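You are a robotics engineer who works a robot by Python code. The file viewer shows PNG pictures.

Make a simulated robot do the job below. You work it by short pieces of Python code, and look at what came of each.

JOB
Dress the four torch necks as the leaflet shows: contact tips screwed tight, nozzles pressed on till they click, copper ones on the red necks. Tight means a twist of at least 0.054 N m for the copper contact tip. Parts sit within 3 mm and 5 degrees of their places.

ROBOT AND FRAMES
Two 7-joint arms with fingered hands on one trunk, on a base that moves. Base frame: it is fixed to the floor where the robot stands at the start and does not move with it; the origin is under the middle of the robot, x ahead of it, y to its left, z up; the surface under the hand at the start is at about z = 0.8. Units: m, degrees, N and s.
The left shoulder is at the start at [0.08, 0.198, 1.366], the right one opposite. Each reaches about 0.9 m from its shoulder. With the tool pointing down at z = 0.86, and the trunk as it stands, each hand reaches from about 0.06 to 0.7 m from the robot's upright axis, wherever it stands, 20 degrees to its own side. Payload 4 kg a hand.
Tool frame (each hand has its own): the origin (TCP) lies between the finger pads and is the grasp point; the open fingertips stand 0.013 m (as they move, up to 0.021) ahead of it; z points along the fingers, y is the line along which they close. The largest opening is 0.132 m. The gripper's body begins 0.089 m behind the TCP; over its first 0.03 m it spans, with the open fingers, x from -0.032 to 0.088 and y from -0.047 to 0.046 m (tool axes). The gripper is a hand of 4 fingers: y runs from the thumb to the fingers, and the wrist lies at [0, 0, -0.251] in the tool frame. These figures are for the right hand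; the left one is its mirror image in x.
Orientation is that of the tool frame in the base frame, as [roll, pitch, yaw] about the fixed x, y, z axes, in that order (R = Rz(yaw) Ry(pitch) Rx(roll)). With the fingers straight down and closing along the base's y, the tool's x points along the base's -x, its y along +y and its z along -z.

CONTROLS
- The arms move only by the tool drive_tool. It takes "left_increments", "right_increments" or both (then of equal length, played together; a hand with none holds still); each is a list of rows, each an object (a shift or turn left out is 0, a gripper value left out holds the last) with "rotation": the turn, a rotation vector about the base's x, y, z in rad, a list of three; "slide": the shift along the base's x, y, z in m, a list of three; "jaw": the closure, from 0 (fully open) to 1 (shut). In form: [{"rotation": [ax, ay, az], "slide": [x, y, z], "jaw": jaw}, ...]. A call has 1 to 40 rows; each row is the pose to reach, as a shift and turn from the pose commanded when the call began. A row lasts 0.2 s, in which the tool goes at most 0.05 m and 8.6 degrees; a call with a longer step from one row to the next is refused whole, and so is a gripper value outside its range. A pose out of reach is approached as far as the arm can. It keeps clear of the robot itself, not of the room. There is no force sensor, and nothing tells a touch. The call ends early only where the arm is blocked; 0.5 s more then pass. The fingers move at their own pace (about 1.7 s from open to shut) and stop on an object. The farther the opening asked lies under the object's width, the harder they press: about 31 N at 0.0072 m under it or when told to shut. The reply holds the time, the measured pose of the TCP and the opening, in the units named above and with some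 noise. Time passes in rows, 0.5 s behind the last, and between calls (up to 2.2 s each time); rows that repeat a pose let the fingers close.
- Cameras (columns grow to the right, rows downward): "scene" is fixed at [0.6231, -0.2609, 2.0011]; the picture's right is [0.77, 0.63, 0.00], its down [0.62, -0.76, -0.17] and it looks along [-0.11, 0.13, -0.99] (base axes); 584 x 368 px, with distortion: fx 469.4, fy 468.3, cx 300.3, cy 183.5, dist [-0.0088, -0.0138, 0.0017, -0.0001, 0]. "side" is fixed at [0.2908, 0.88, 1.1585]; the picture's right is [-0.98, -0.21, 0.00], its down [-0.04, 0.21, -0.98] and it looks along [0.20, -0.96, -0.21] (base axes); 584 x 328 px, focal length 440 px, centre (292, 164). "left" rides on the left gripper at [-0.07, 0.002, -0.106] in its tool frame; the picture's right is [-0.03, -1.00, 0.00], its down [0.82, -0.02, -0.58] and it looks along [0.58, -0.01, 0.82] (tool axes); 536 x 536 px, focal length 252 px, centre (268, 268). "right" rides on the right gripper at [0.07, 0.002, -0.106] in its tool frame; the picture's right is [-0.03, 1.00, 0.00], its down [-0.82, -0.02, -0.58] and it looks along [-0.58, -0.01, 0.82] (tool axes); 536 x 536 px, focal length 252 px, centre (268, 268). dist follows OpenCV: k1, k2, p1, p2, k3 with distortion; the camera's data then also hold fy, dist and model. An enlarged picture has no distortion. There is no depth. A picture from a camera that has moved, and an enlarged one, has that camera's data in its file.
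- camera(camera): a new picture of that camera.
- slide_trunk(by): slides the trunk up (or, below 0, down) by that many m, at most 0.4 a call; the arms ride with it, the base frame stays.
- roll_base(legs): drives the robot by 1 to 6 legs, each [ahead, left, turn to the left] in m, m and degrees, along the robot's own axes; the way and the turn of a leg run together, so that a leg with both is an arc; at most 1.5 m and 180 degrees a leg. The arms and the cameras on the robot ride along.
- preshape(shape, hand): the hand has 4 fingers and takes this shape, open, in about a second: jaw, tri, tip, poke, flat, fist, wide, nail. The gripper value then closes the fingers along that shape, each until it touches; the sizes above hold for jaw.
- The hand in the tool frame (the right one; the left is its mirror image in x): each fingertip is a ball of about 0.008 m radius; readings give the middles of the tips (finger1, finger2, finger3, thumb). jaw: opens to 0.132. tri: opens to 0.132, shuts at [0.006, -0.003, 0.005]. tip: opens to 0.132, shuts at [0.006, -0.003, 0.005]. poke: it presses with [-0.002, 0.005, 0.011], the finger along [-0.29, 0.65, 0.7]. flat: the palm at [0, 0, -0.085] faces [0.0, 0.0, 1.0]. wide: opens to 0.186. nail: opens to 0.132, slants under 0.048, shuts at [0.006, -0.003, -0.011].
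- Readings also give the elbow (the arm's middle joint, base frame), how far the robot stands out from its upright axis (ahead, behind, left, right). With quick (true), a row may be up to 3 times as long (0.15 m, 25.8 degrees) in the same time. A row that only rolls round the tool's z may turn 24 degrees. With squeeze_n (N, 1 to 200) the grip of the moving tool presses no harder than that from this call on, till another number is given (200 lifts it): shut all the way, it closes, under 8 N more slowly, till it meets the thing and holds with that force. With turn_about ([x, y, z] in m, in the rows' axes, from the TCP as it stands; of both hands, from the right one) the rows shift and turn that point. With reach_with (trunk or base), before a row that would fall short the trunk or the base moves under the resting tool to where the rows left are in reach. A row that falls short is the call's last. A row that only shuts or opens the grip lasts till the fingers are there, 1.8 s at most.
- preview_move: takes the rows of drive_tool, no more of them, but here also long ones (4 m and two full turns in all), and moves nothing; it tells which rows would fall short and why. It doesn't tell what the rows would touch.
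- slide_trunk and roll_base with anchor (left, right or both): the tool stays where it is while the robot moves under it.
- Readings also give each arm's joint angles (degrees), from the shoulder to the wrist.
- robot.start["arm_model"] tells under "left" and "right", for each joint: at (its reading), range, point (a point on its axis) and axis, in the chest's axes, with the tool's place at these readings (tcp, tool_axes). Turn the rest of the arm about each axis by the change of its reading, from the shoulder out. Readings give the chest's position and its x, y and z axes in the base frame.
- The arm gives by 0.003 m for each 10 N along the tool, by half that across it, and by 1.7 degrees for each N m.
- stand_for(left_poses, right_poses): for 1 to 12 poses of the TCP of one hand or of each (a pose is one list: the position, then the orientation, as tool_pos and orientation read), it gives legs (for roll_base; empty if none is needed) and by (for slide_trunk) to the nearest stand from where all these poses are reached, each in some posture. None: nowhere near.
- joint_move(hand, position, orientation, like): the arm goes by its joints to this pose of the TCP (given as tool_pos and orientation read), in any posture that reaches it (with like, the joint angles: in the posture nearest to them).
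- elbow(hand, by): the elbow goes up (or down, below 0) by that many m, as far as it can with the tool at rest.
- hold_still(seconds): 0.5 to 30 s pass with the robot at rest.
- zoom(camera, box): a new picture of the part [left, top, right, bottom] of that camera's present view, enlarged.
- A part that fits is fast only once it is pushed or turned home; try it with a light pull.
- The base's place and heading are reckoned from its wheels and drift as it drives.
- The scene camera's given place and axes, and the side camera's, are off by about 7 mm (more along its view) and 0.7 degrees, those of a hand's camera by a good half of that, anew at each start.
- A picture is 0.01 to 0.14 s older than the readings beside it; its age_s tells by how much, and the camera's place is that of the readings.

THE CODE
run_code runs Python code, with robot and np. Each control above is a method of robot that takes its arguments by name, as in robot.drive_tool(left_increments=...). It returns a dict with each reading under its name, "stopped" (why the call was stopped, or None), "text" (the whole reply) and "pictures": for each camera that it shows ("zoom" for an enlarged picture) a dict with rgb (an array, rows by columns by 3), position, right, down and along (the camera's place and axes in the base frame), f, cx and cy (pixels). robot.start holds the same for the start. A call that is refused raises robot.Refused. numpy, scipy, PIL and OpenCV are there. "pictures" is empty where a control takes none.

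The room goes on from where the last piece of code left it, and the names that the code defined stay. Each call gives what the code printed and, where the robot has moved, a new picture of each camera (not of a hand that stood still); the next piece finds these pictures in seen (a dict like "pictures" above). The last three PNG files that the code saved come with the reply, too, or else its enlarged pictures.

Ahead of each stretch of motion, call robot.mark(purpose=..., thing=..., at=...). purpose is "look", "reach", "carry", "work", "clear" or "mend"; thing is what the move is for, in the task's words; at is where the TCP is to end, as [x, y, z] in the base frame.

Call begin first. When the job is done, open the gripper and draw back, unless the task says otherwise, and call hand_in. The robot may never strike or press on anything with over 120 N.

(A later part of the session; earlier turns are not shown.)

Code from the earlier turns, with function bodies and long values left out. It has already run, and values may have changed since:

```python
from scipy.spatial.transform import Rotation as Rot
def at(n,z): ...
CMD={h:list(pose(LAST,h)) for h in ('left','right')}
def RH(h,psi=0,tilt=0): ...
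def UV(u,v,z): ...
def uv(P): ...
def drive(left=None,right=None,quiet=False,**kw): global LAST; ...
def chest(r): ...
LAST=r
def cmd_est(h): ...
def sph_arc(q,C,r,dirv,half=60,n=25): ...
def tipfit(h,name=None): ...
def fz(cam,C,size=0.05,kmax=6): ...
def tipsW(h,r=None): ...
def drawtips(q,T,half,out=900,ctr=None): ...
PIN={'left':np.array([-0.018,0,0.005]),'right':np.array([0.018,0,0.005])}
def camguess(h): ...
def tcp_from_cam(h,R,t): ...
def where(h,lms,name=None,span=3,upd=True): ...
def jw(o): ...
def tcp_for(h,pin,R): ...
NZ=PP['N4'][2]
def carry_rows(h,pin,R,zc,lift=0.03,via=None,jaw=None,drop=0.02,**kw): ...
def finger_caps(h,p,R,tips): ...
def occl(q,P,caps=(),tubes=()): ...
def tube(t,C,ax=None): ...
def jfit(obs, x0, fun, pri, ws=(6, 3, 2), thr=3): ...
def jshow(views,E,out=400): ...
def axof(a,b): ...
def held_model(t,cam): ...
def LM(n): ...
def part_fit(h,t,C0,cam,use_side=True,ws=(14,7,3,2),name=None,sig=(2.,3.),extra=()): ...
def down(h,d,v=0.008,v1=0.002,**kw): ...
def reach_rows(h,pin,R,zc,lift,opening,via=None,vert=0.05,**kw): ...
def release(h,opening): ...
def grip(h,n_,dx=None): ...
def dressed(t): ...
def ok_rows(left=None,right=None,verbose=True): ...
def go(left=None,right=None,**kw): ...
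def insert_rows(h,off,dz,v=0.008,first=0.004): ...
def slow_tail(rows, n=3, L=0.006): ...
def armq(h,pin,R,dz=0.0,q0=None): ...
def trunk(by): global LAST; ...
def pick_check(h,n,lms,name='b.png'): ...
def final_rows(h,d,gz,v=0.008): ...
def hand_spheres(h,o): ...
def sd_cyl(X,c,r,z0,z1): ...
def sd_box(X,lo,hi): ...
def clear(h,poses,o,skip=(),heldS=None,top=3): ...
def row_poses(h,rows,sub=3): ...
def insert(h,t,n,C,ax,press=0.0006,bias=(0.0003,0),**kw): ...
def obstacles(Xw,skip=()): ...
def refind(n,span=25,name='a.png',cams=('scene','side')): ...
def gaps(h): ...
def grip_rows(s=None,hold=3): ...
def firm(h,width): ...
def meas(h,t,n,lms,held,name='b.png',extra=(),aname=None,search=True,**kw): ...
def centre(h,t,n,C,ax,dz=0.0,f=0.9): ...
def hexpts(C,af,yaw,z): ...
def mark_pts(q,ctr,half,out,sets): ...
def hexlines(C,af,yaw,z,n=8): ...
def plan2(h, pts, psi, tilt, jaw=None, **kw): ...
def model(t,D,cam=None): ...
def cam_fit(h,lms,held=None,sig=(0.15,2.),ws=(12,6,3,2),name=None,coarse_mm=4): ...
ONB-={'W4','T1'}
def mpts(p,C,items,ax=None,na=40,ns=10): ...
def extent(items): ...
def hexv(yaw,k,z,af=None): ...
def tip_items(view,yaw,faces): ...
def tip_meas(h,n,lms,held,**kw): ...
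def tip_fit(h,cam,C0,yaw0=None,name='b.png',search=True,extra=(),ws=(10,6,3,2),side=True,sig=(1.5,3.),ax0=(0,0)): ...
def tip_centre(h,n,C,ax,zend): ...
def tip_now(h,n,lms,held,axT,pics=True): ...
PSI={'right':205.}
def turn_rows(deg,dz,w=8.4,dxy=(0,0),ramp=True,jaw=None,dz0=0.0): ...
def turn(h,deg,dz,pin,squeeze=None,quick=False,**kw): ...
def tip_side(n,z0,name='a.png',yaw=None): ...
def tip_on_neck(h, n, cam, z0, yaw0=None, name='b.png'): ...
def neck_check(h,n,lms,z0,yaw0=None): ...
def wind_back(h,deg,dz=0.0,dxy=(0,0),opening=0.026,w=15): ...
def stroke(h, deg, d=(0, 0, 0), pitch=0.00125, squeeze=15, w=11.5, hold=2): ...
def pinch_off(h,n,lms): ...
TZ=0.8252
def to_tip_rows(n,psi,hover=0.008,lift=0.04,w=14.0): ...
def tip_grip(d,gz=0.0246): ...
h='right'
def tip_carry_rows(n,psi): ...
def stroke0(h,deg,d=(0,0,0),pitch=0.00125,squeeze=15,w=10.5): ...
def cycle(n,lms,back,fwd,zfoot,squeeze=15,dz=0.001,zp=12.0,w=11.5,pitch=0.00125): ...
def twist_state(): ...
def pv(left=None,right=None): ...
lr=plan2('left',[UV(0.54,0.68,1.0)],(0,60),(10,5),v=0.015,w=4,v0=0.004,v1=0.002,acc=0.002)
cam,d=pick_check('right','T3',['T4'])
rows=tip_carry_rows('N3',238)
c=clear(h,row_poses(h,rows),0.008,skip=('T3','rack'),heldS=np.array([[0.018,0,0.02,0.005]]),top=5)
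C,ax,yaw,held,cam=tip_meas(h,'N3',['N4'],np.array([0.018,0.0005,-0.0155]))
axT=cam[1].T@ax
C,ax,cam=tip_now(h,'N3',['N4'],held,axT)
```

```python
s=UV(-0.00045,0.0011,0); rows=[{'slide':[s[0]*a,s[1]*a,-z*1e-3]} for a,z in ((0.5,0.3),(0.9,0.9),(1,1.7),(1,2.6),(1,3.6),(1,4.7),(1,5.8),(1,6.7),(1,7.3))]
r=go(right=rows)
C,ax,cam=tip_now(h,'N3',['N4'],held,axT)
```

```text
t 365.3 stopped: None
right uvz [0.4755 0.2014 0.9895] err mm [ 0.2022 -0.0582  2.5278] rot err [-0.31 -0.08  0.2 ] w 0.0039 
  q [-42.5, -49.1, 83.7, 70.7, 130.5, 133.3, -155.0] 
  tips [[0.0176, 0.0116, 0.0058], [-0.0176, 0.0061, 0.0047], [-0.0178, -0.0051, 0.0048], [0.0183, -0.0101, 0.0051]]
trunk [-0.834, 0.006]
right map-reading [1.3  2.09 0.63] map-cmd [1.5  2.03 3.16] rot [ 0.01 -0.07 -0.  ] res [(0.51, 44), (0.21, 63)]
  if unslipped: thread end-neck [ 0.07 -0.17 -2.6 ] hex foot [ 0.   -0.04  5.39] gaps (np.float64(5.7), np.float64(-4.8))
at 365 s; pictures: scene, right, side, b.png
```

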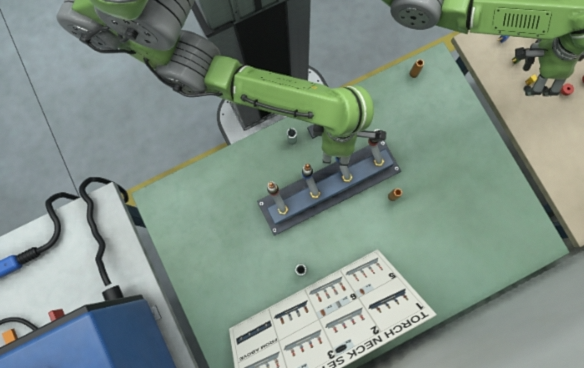

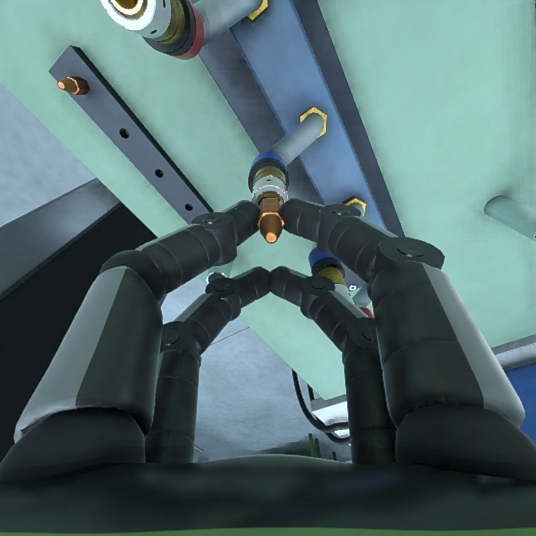

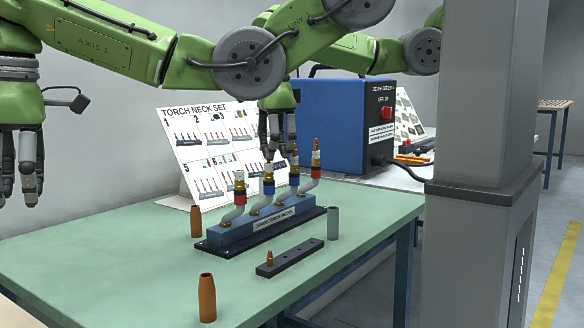

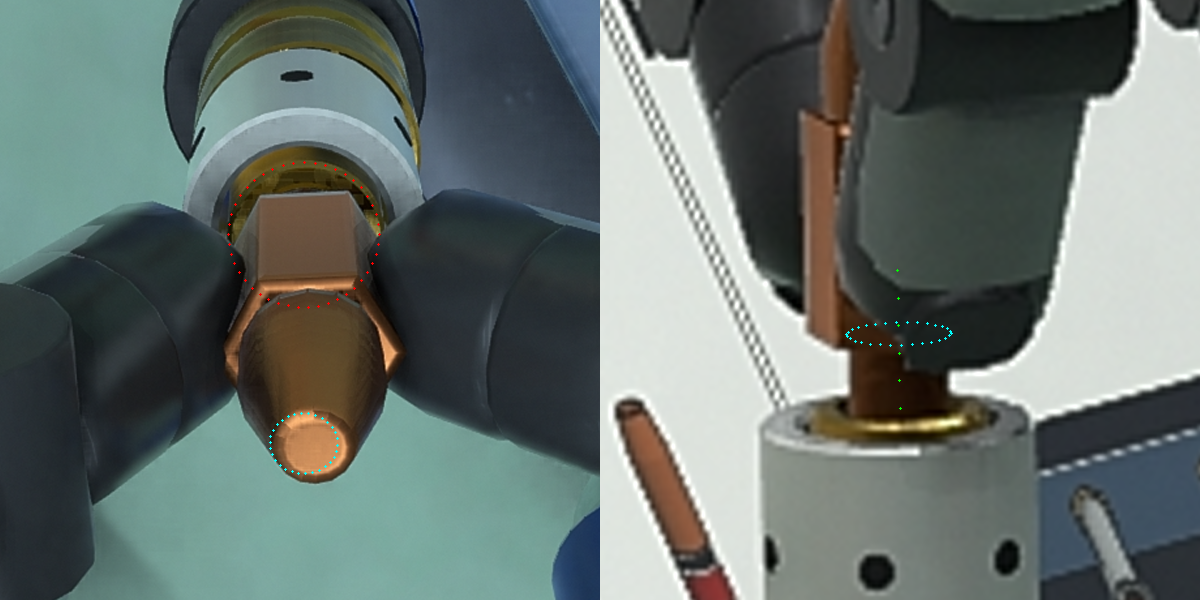

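```python
z,yw0,d,cam=neck_check(h,'N3',['N4'],0.0053)
print(LAST["right joints allow a turn about the tool's z of"])
robot.mark(purpose='work',thing='contact tip on the second blue neck',at=[float(x) for x in tcp_for(h,at('N3',NZ+0.012),RH(h,-92))])
r=stroke0(h,-330,UV(-d[0]*0.6e-3,-d[1]*0.6e-3,0))
print(r["right joints allow a turn about the tool's z of"])
z,yw,d,cam=neck_check(h,'N3',['N4'],0.0041)
```

```text
right map-reading [1.3  2.09 0.63] map-cmd [1.5  2.03 3.16] rot [ 0.01 -0.07 -0.  ] res [(0.53, 44), (0.2, 63)]
  tip on neck: hex foot z 5.41 play [ 0.01 -0.01] yaw 18.0 yaw-psi 20.0 [(1.01, 103)]
  pinch-neck top [-0.31 -0.25 15.03] gaps (np.float64(5.7), np.float64(-4.8))
[350.0, -20.0]
t 372.5 stopped: None
right uvz [0.4851 0.1974 0.9864] err mm [ 0.9089 -0.9473  0.5737] rot err [ 0.09 -0.27 -0.1 ] w 0.0042 
  q [-40.7, -27.0, 47.6, 96.2, 111.2, 158.1, 154.1] 
  tips [[0.0185, 0.0117, 0.0047], [-0.0174, 0.0051, 0.004], [-0.0178, -0.0051, 0.0048], [0.0183, -0.0101, 0.0051]]
trunk [-0.834, 0.006]
[20.0, -350.0]
right map-reading [0.61 2.78 2.14] map-cmd [1.51 1.83 2.72] rot [ 0.02 -0.04  0.02] res [(0.44, 45), (0.15, 27)]
  tip on neck: hex foot z 3.78 play [-0. -0.] yaw 43.6 yaw-psi 15.6 [(1.25, 102)]
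  pinch-neck top [-0.02 -0.3  13.54] gaps (np.float64(5.8), np.float64(-5.8))
at 372 s; pictures: scene, right, side, b.png, a.png
```

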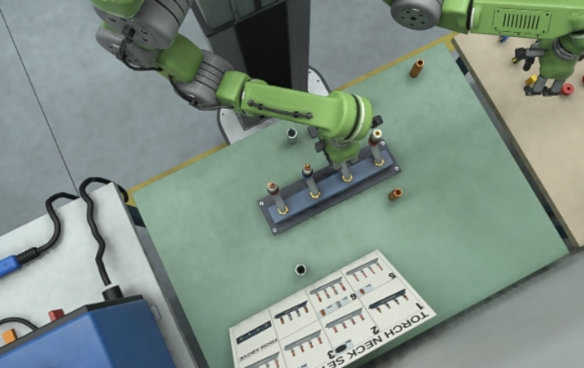

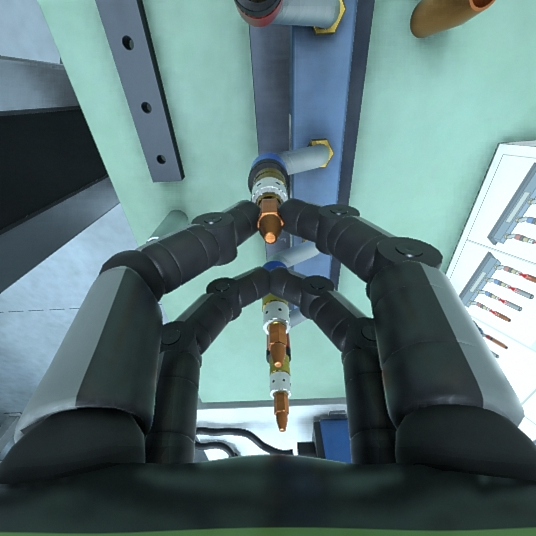

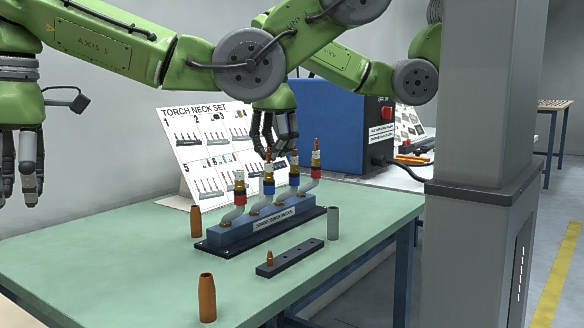

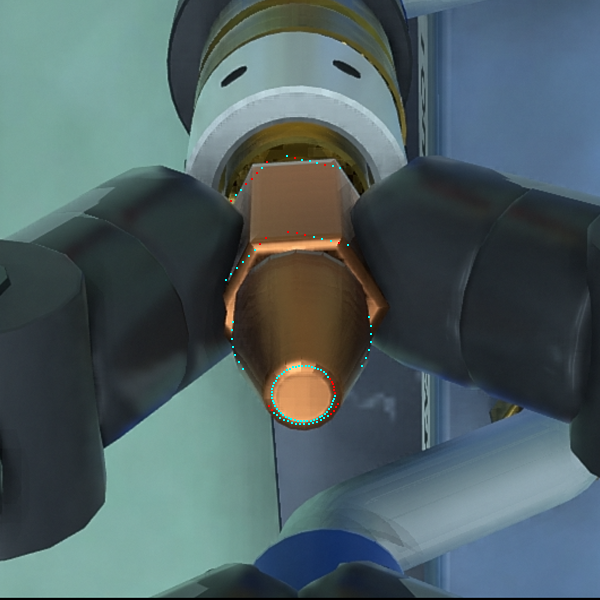

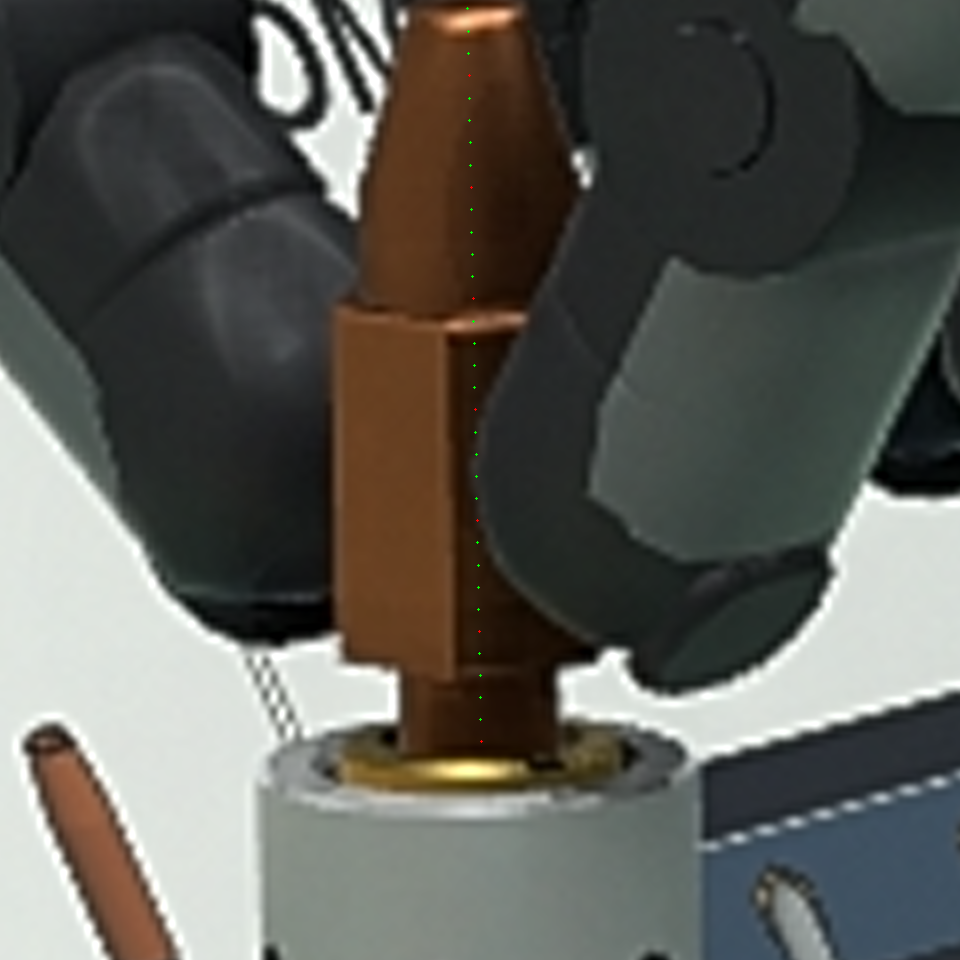

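```python
robot.mark(purpose='work',thing='contact tip on the second blue neck',at=[float(x) for x in CMD[h][0]])
YW=[yw0,yw]
for zf in (0.0028,0.0018,0.0008):
    z,yw,d,cam=cycle('N3',['N4'],300,300,zf,zp=12.3,dz=0.0004); YW.append(yw)
print(np.round(np.array(YW)%60,1))
```

```text
t 378.7 stopped: None
right uvz [0.4704 0.2095 0.9865] err mm [0.7356 0.755  0.2737] rot err [-0.01  0.1   0.5 ] w 0.0265 
  q [-44.2, -48.3, 83.3, 70.1, 130.8, 133.1, -123.1] 
  tips [[0.018, 0.0208, 0.0062], [-0.0182, 0.021, 0.0056], [-0.0181, -0.0216, 0.0052], [0.019, -0.0206, 0.0051]]
trunk [-0.834, 0.006]
right map-reading [0.95 2.66 1.04] map-cmd [1.69 3.41 1.32] rot [-0.07 -0.08  0.17] res [(0.81, 45), (0.46, 131)]
  pinch-neck top [ 0.04  1.35 12.41] gaps (np.float64(25.4), np.float64(26.6))
t 386.7 stopped: None
right uvz [0.4833 0.1982 0.985 ] err mm [-0.827   0.8651 -0.0724] rot err [-0. -0. -0.] w 0.0043 
  q [-40.8, -22.4, 40.1, 100.6, 104.6, 165.1, 147.6] 
  tips [[0.018, 0.0118, 0.0047], [-0.017, 0.006, 0.0047], [-0.0175, -0.0047, 0.0041], [0.0185, -0.0088, 0.0049]]
trunk [-0.834, 0.006]
right map-reading [2.26 2.37 1.34] map-cmd [1.43 3.24 1.27] rot [ 0.01  0.01 -0.02] res [(0.35, 45), (0.15, 25)]
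  tip on neck: hex foot z 3.2 play [ 0.01 -0.  ] yaw 59.3 yaw-psi 31.3 [(1.22, 105)]
  pinch-neck top [-0.2   0.01 11.27] gaps (np.float64(4.6), np.float64(-5.3))
t 392.5 stopped: None
right uvz [0.4698 0.2084 0.9858] err mm [0.1914 0.6941 0.3276] rot err [-0.1  -0.01  0.2 ] w 0.0249 
  q [-44.0, -49.2, 83.5, 69.2, 132.8, 130.2, -121.1] 
  tips [[0.0177, 0.0202, 0.0044], [-0.0174, 0.021, 0.0051], [-0.0178, -0.0212, 0.0052], [0.018, -0.0213, 0.0058]]
trunk [-0.837, 0.003]
right map-reading [2.22 2.07 1.26] map-cmd [2.41 2.76 1.58] rot [-0.01 -0.    0.04] res [(1.18, 28), (0.4, 127)]
  pinch-neck top [ 0.77 -0.42 11.98] gaps (np.float64(25.5), np.float64(26.2))
t 400.4 stopped: None
right uvz [0.4818 0.1971 0.9844] err mm [-1.7199 -0.4984 -0.3536] rot err [-0.31  0.05 -0.5 ] w 0.002 
  q [-41.1, -26.0, 45.5, 96.8, 111.1, 157.8, 154.9] 
  tips [[0.0176, 0.0129, 0.0052], [-0.0177, 0.0058, 0.003], [-0.0178, -0.0041, 0.0036], [0.0177, -0.0078, 0.0046]]
trunk [-0.837, 0.003]
right map-reading [2.23 2.56 2.12] map-cmd [0.51 2.06 1.76] rot [ 0.01  0.02 -0.03] res [(0.42, 45), (0.12, 20)]
  tip on neck: hex foot z 1.63 play [-0.  0.] yaw 55.6 yaw-psi 27.6 [(1.61, 110)]
  pinch-neck top [-1.58 -0.86 11.35] gaps (np.float64(4.7), np.float64(-6.1))
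t 406.5 stopped: None
right uvz [0.4692 0.2108 0.9852] err mm [0.2182 2.8355 0.0464] rot err [-0.11  0.19  0.1 ] w 0.0281 
  q [-44.1, -50.8, 87.0, 66.4, 133.7, 128.9, -120.2] 
  tips [[0.0183, 0.0204, 0.0046], [-0.0192, 0.0201, 0.005], [-0.0176, -0.0219, 0.005], [0.0178, -0.0212, 0.0049]]
trunk [-0.837, 0.003]
right map-reading [1.13 1.34 1.08] map-cmd [1.35 4.18 1.13] rot [-0.03 -0.06  0.05] res [(0.76, 49), (0.4, 128)]
  pinch-neck top [-0.91  1.28 11.14] gaps (np.float64(25.6), np.float64(26.0))
t 414.5 stopped: None
right uvz [0.4849 0.1989 0.9852] err mm [ 0.6985  2.3053 -0.0744] rot err [ 0.13 -0.18 -0.2 ] w 0.0041 
  q [-40.7, -21.5, 37.4, 102.6, 105.5, 164.3, 148.3] 
  tips [[0.0187, 0.0116, 0.0055], [-0.018, 0.0058, 0.0037], [-0.019, -0.0042, 0.0037], [0.0181, -0.0089, 0.0051]]
trunk [-0.837, 0.003]
right map-reading [0.6  1.38 1.69] map-cmd [1.3  3.69 1.62] rot [-0.01 -0.03 -0.01] res [(0.39, 43), (0.11, 26)]
  tip on neck: hex foot z 0.72 play [-0. -0.] yaw 55.5 yaw-psi 27.5 [(1.35, 98)]
  pinch-neck top [-0.14 -0.22 11.88] gaps (np.float64(4.5), np.float64(-6.0))
[18.  43.6 59.3 55.6 55.5]
at 414 s; pictures: scene, side, b.png, a.png
```

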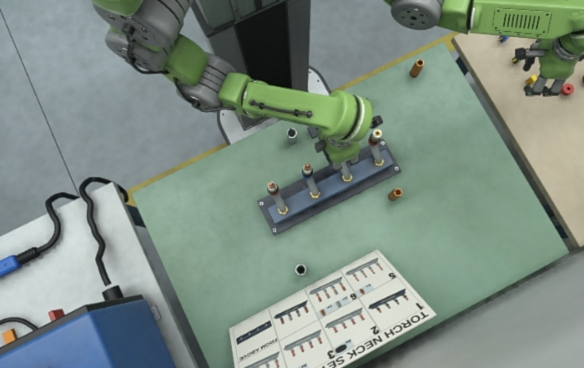

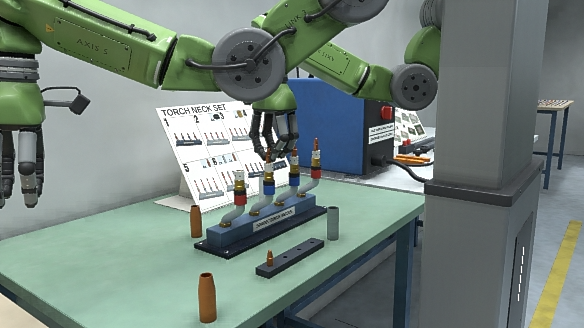

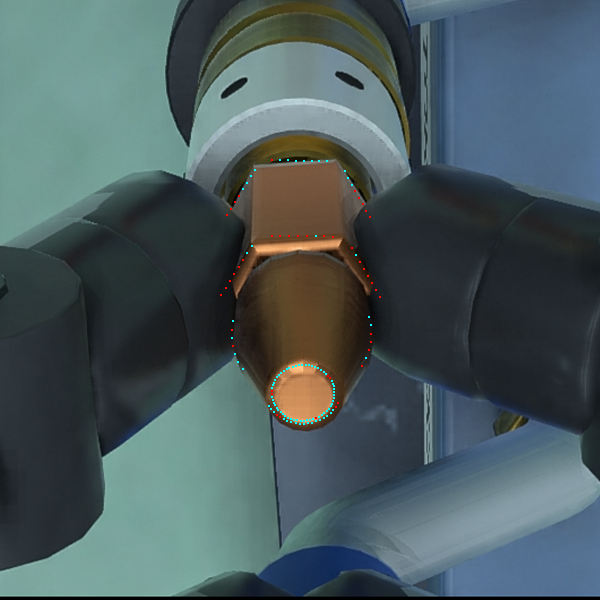

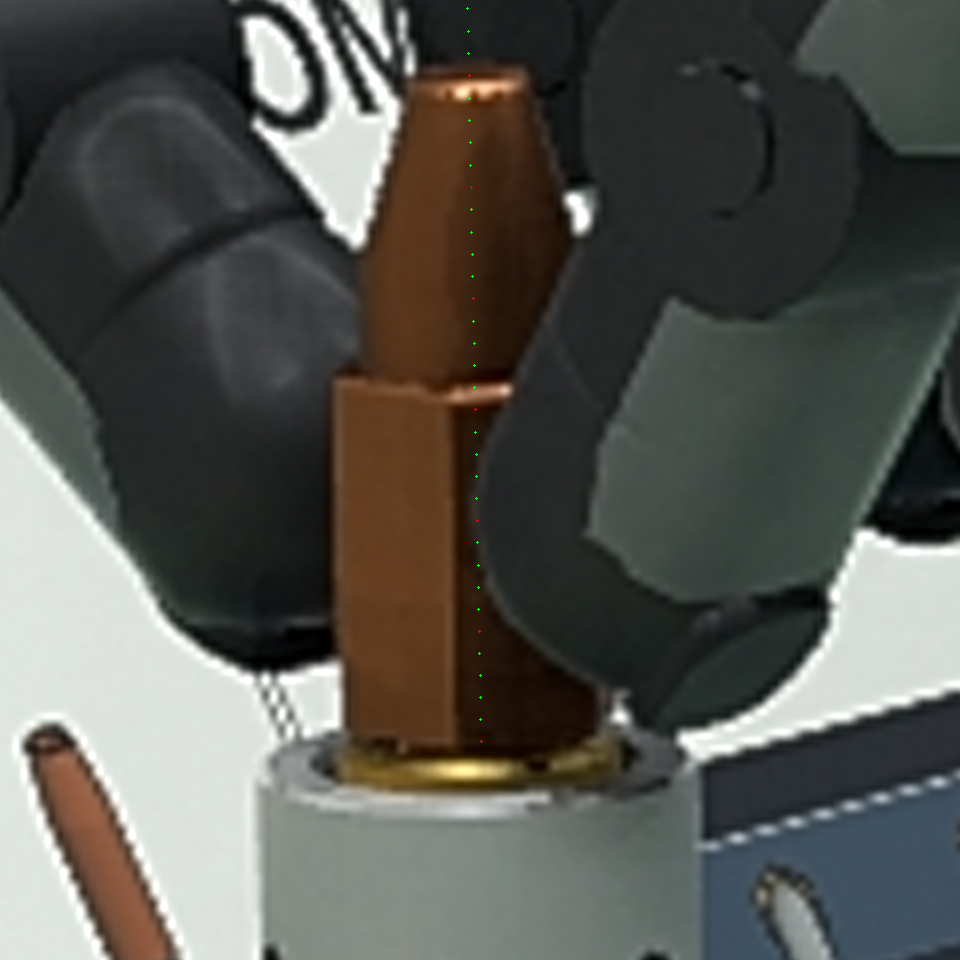

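```python
robot.mark(purpose='work',thing='contact tip on the second blue neck',at=[float(x) for x in CMD[h][0]])
z,yw,d,cam=cycle('N3',['N4'],240,205,0.0001,squeeze=20,zp=11.8,w=10,dz=0.0002); twist_state(); print(PSI)
```

```text
t 419.7 stopped: None
right uvz [0.4717 0.2245 0.9845] err mm [ 0.2756 -0.1886 -0.9744] rot err [-0.42  0.09 -0.  ] w 0.0256 
  q [-46.4, -46.2, 83.9, 65.2, 133.2, 129.2, -58.2] 
  tips [[0.0175, 0.0205, 0.0051], [-0.0177, 0.0211, 0.0055], [-0.0181, -0.0211, 0.005], [0.018, -0.0204, 0.0059]]
trunk [-0.84, 0.0]
right map-reading [4.46 1.44 2.81] map-cmd [4.74 1.25 1.83] rot [ 0.04 -0.01 -0.04] res [(0.84, 35), (1.53, 10)]
  pinch-neck top [ 3.24 -2.69 12.34] gaps (np.float64(24.9), np.float64(26.2))
t 426.6 stopped: None
right uvz [0.4967 0.1998 0.983 ] err mm [ 4.5025 -1.202  -1.2218] rot err [-0.16 -0.33 -0.2 ] w 0.0046 
  q [-40.1, -27.2, 50.0, 91.6, 116.7, 151.3, 124.4] 
  tips [[0.0178, 0.011, 0.0051], [-0.0185, 0.0049, 0.0042], [-0.0186, -0.0043, 0.0045], [0.0183, -0.0104, 0.0038]]
trunk [-0.84, 0.0]
right map-reading [0.96 1.6  3.06] map-cmd [5.47 0.4  1.84] rot [-0.   -0.03  0.02] res [(0.24, 45), (0.54, 33)]
  tip on neck: hex foot z -0.03 play [0.02 0.01] yaw 45.5 yaw-psi 42.5 [(0.88, 76)]
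  pinch-neck top [ 1.45 -1.32 10.93] gaps (np.float64(5.4), np.float64(-6.8))
  finger skew mm -0.5 wrist lag deg -0.2 gaps (np.float64(5.4), np.float64(-6.8))
{'right': -57, 'left': 60}
at 427 s; pictures: scene, right, side, b.png, a.png
```

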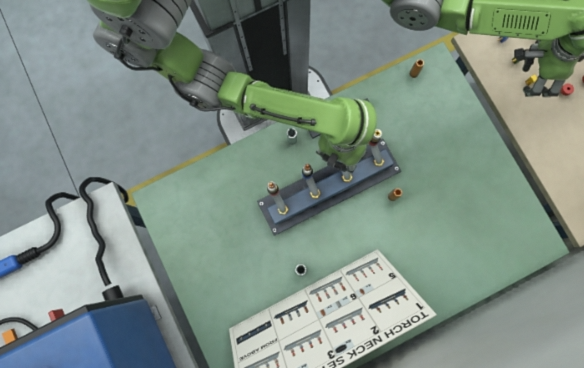

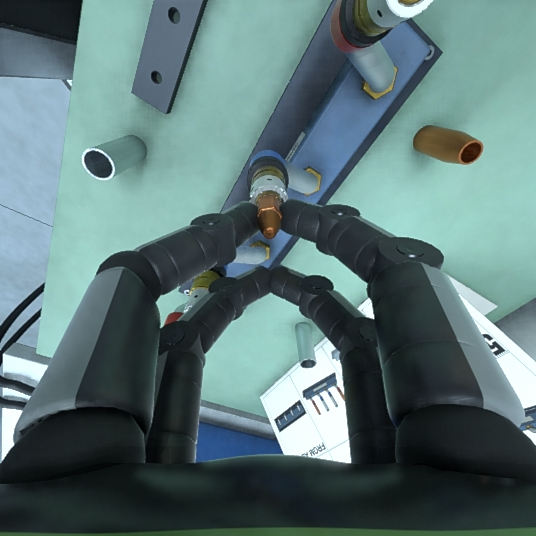

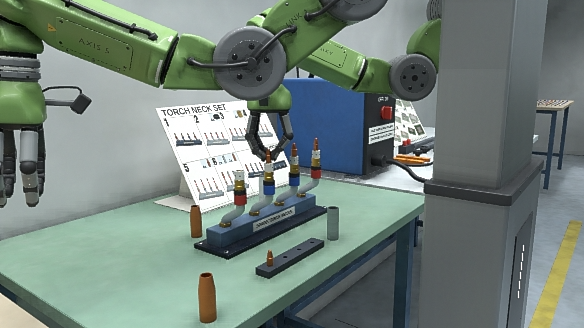

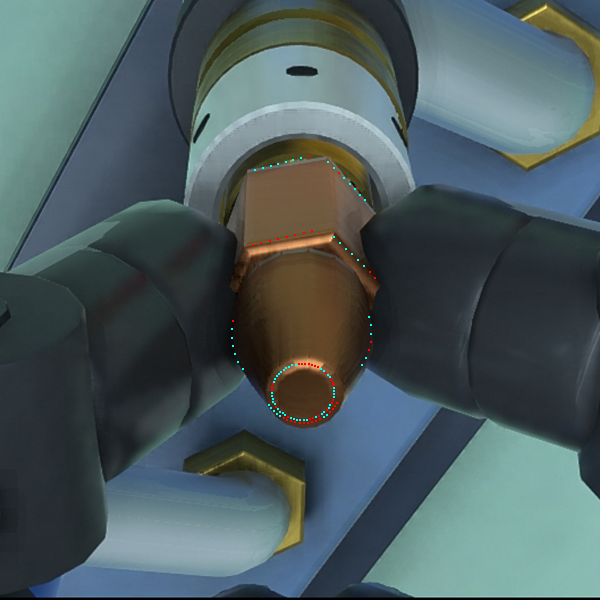

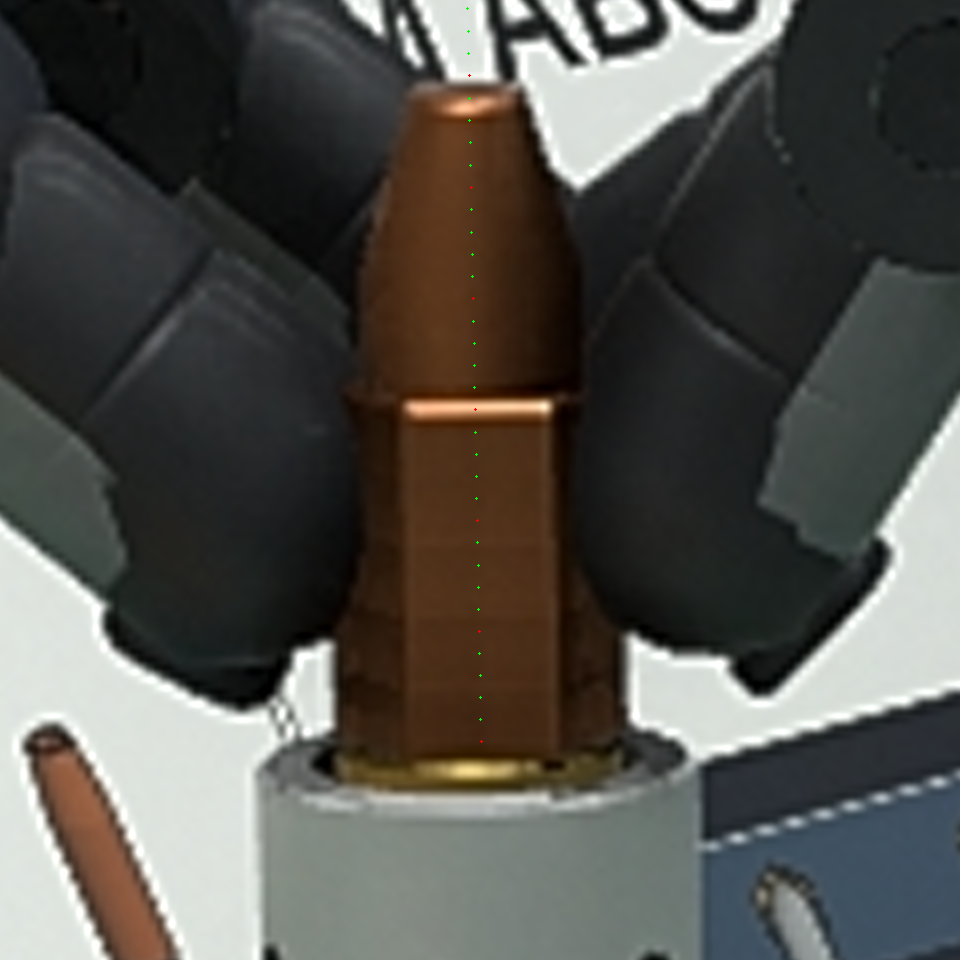

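```python
s=UV(0.0023,-0.0011,0)
wind_back(h,17,dz=0.0003,w=7,opening=0.022,dxy=s[:2])
d,cam=pinch_off(h,'N3',['N4']); q=tip_side('N3',0,'c.png')
assert np.abs(d[:2]).max()<2.5
r=stroke(h,-21,UV(-d[0]*0.9e-3,-d[1]*0.9e-3,0),squeeze=200,w=5,pitch=0,hold=3)
z,yw,d,cam=neck_check(h,'N3',['N4'],0.0); twist_state()
```

```text
t 429.1 stopped: None
right uvz [0.4983 0.2035 0.9843] err mm [-0.2657  0.4031 -0.2218] rot err [ 0.19  0.31 -0.2 ] w 0.0226 
  q [-39.6, -27.6, 53.4, 87.6, 118.5, 149.9, 108.2] 
  tips [[0.0182, 0.0181, 0.0043], [-0.0185, 0.019, 0.0046], [-0.0177, -0.0186, 0.0051], [0.0193, -0.0185, 0.0049]]
trunk [-0.84, 0.0]
right map-reading [1.58 2.53 1.64] map-cmd [1.32 2.93 1.41] rot [-0.07  0.   -0.05] res [(0.46, 46), (0.48, 128)]
  pinch-neck top [-0.48  0.11 10.92] gaps (np.float64(20.6), np.float64(21.6))
t 432.5 stopped: None
right uvz [0.4937 0.1998 0.9838] err mm [-0.1214  0.6238 -0.7218] rot err [-0.12  0.29  0.4 ] w 0.0055 
  q [-39.9, -26.3, 48.8, 92.2, 115.6, 153.0, 126.2] 
  tips [[0.0183, 0.0121, 0.0034], [-0.018, 0.0034, 0.0029], [-0.0181, -0.005, 0.003], [0.0171, -0.0089, 0.0042]]
trunk [-0.84, 0.0]
right map-reading [0.74 3.25 2.23] map-cmd [0.62 3.87 1.5 ] rot [ 0.01  0.06 -0.12] res [(0.43, 43), (1.05, 35)]
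  tip on neck: hex foot z 0.34 play [0.01 0.01] yaw 18.9 yaw-psi 19.9 [(1.39, 78)]
  pinch-neck top [-0.92  0.82 10.91] gaps (np.float64(5.0), np.float64(-7.6))
  finger skew mm 1.2 wrist lag deg 0.4 gaps (np.float64(5.0), np.float64(-7.6))
at 432 s; pictures: scene, right, side, c.png, b.png, a.png
```

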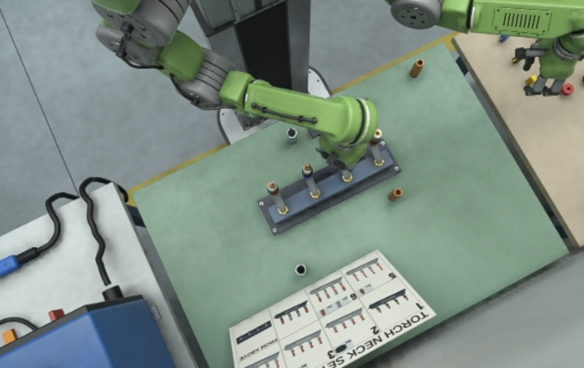

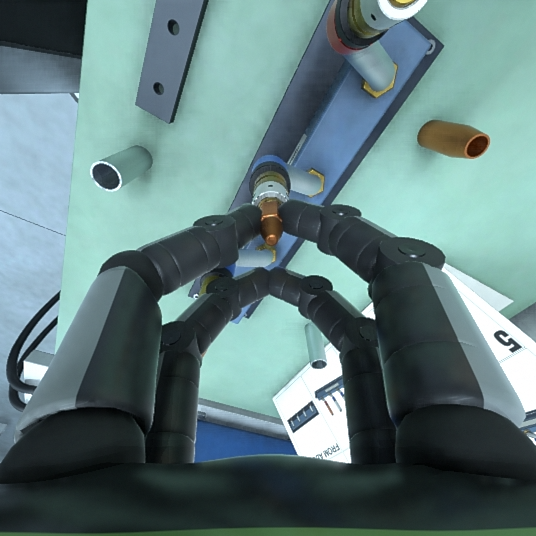

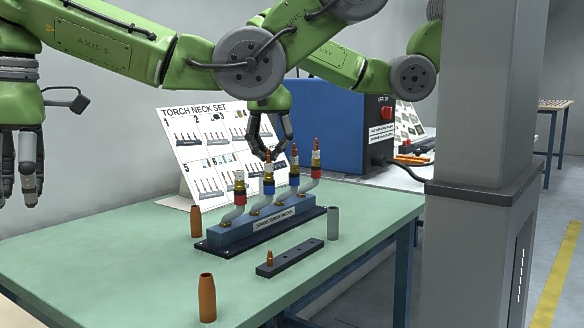

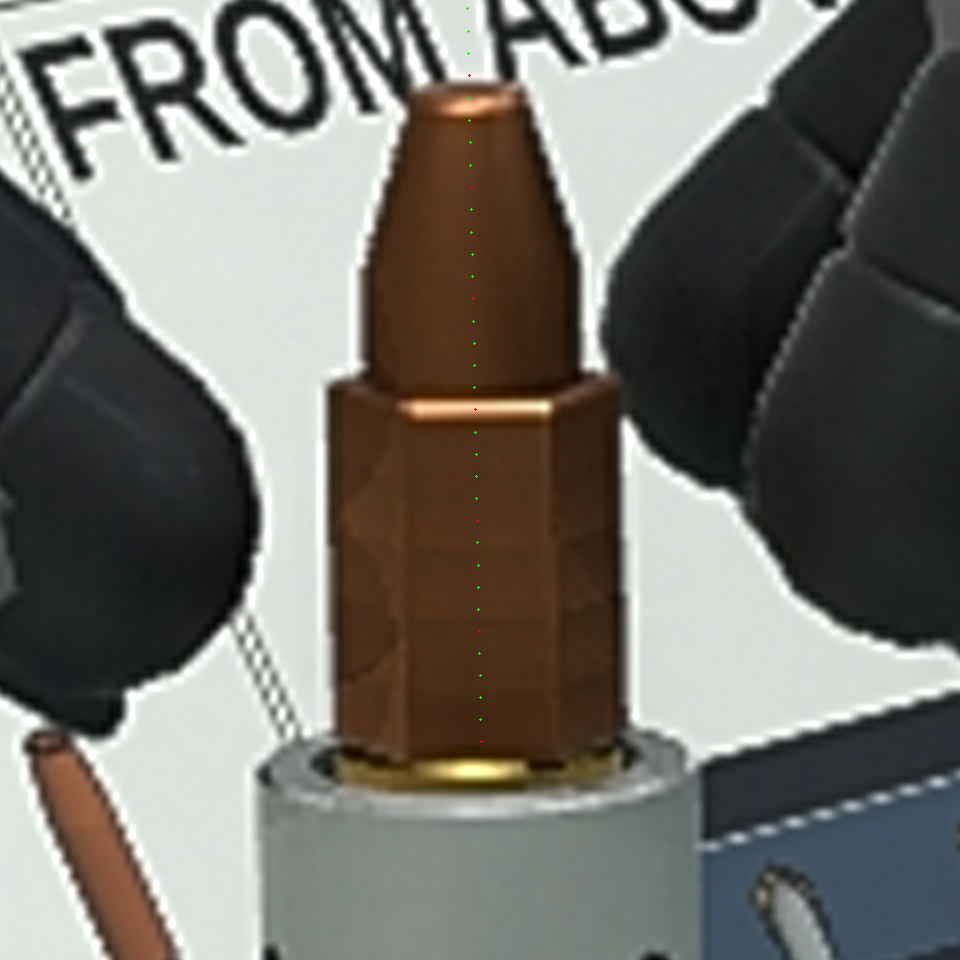

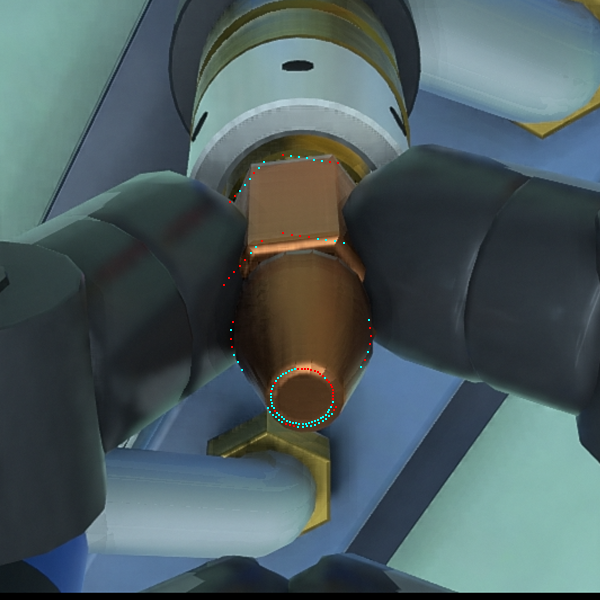

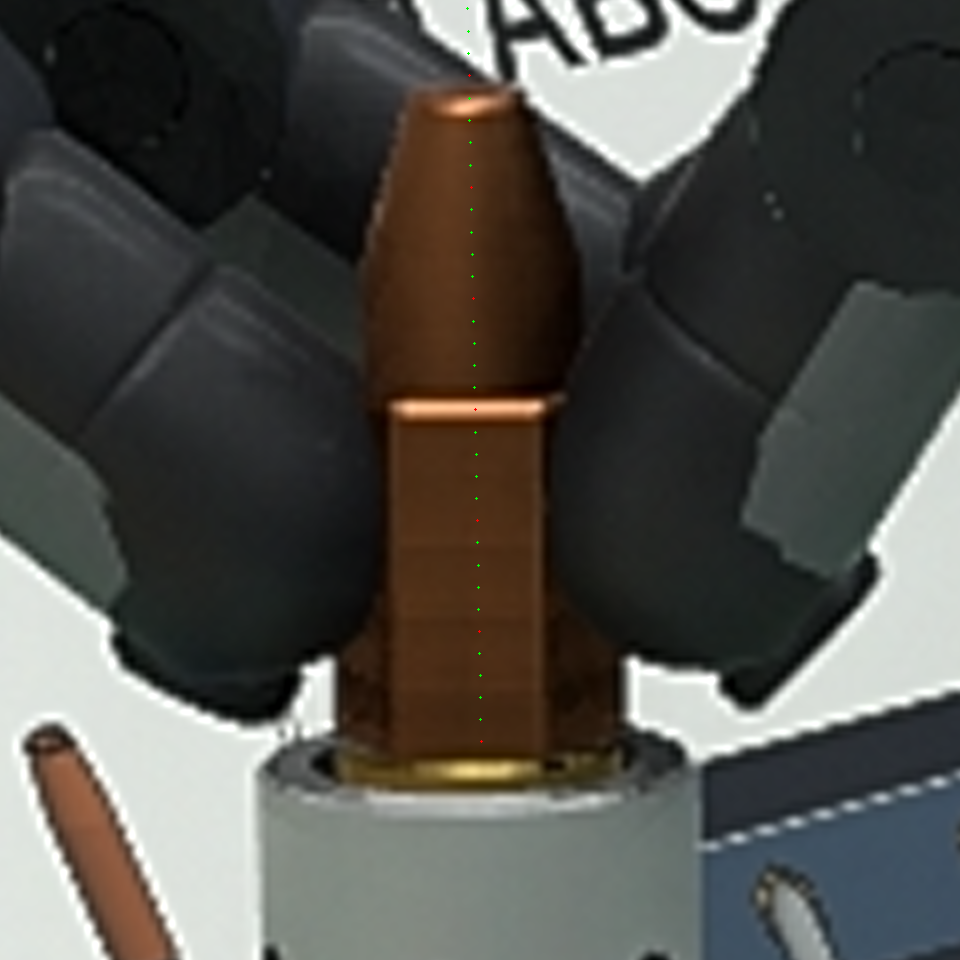

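```python
r=stroke0(h,-14,UV(0.0005,-0.0005,0),pitch=0,squeeze=200,w=4.7)
z,yw,d,cam=neck_check(h,'N3',['N4'],0.0); twist_state()
```

```text
t 433.9 stopped: None
right uvz [0.4893 0.1987 0.984 ] err mm [-0.8301  1.3888 -0.5218] rot err [0.03 0.2  0.6 ] w 0.0055 
  q [-40.0, -28.1, 50.7, 91.6, 116.5, 152.2, 141.0] 
  tips [[0.0183, 0.0121, 0.0034], [-0.018, 0.0034, 0.0029], [-0.0181, -0.005, 0.003], [0.0171, -0.0089, 0.0042]]
trunk [-0.84, 0.0]
right map-reading [1.11 2.15 1.88] map-cmd [0.28 3.53 1.35] rot [ 0.01 -0.05  0.04] res [(0.4, 44), (0.25, 31)]
  tip on neck: hex foot z 0.38 play [-0.02 -0.01] yaw 31.6 yaw-psi 46.6 [(1.16, 94)]
  pinch-neck top [-0.77  0.04 10.8 ] gaps (np.float64(5.0), np.float64(-7.6))
  finger skew mm 1.2 wrist lag deg 0.6 gaps (np.float64(5.0), np.float64(-7.6))
at 434 s; pictures: scene, right, side, b.png, a.png
```

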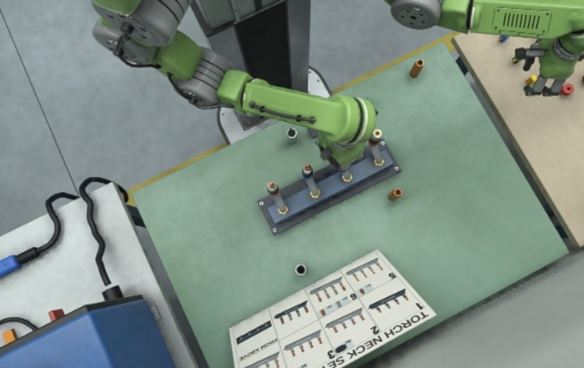

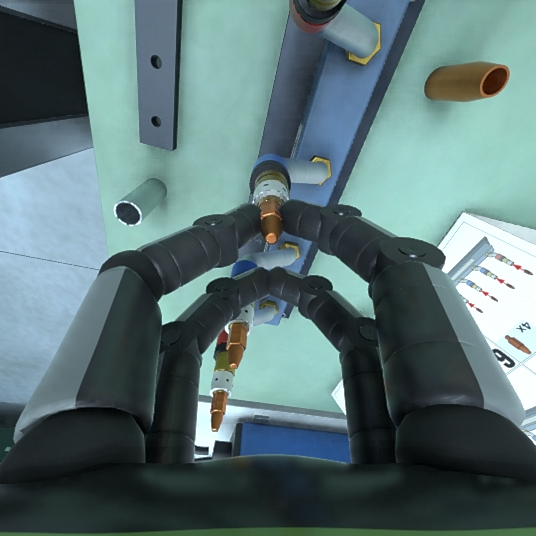

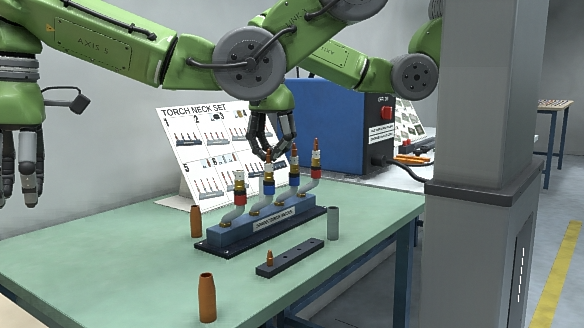

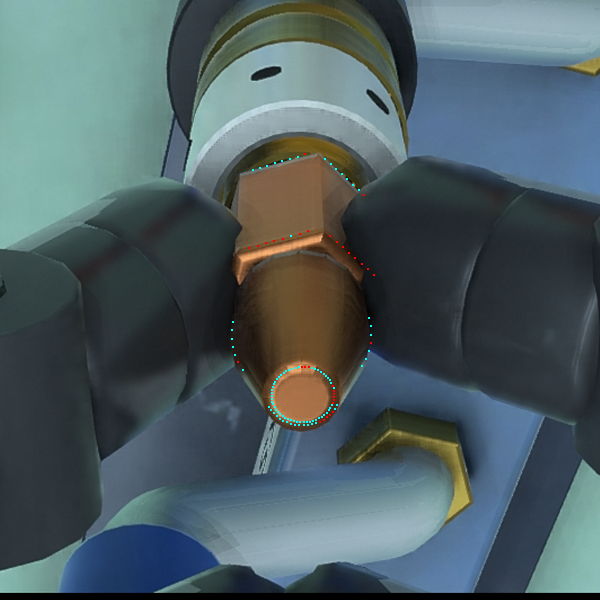

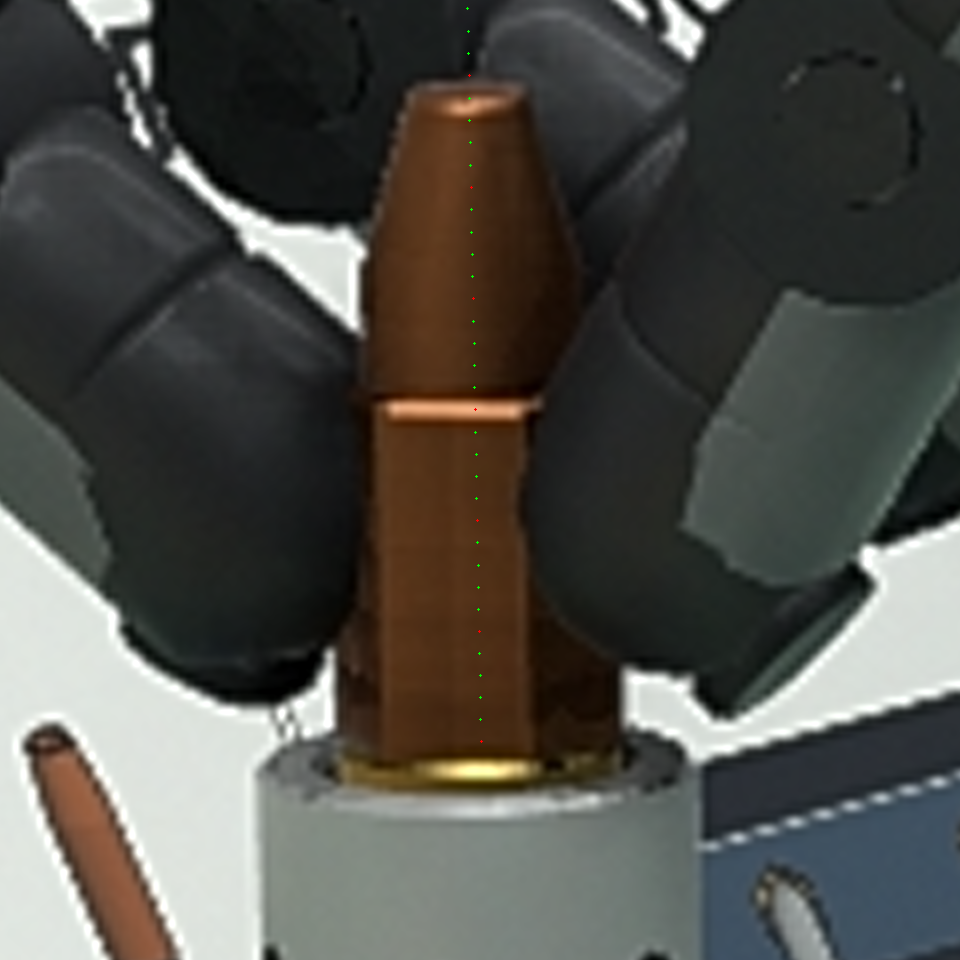

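```python
r=stroke0(h,-7,UV(0.0003,0,0),pitch=0,squeeze=200,w=3.5); twist_state(); q=tip_side('N3',0,'c.png')
def cam_free(lms):
    return cam_fit('right',lms,('T',np.r_[PIN['right'][:2],-0.014]),sig=(1.0,3.0))
LMS=['N3','N4','C1','G1']
A=[cam_free(LMS) for i in range(2)]
robot.mark(purpose='clear',thing='contact tip on the second blue neck',at=[float(x) for x in CMD['right'][0]])
release('right',0.026); twist_state()
B=[cam_free(LMS) for i in range(2)]
for a,b in zip(A,B):
    print('turn of hand on release (deg, about z)',np.degrees(Rot.from_matrix(b[1]@a[1].T).as_rotvec()).round(3),'shift in tool axes mm',(a[1].T@(b[0]-a[0])*1e3).round(2))
q=tip_side('N3',0,'a.png')
```

```text
t 435.2 stopped: None
right uvz [0.4877 0.1971 0.984 ] err mm [-0.5472  0.0862 -0.5218] rot err [0.12 0.07 1.  ] w 0.0051 
  q [-40.2, -27.6, 49.0, 93.3, 115.6, 153.3, 146.9] 
  tips [[0.0183, 0.0121, 0.0034], [-0.018, 0.0034, 0.0029], [-0.0181, -0.005, 0.003], [0.0171, -0.0089, 0.0042]]
trunk [-0.84, 0.0]
  finger skew mm 1.2 wrist lag deg 1.0 gaps (np.float64(5.0), np.float64(-7.6))
right map-reading [0.78 3.98 1.43] map-cmd [0.23 4.06 0.91] rot [-0.08 -0.21  0.1 ] res [(0.72, 43), (0.23, 33), (0.26, 152), (0.42, 132)]
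right map-reading [0.79 3.96 1.43] map-cmd [0.24 4.04 0.91] rot [-0.06 -0.22  0.1 ] res [(0.75, 43), (0.23, 33), (0.26, 152), (0.43, 132)]
  finger skew mm -1.0 wrist lag deg 0.1 gaps (np.float64(26.3), np.float64(24.4))
right map-reading [1.12 2.39 0.67] map-cmd [0.09 2.8  1.15] rot [-0.02  0.06  0.16] res [(0.85, 45), (0.25, 31), (0.28, 152), (0.4, 103)]
right map-reading [1.13 2.4  0.67] map-cmd [0.1  2.81 1.15] rot [-0.02  0.06  0.16] res [(0.83, 44), (0.24, 31), (0.27, 152), (0.39, 103)]
turn of hand on release (deg, about z) [-0.039  0.053 -0.791] shift in tool axes mm [-1.22 -0.34 -0.24]
turn of hand on release (deg, about z) [-0.052  0.056 -0.791] shift in tool axes mm [-1.19 -0.33 -0.24]
at 437 s; pictures: scene, right, side, c.png, a.png
```

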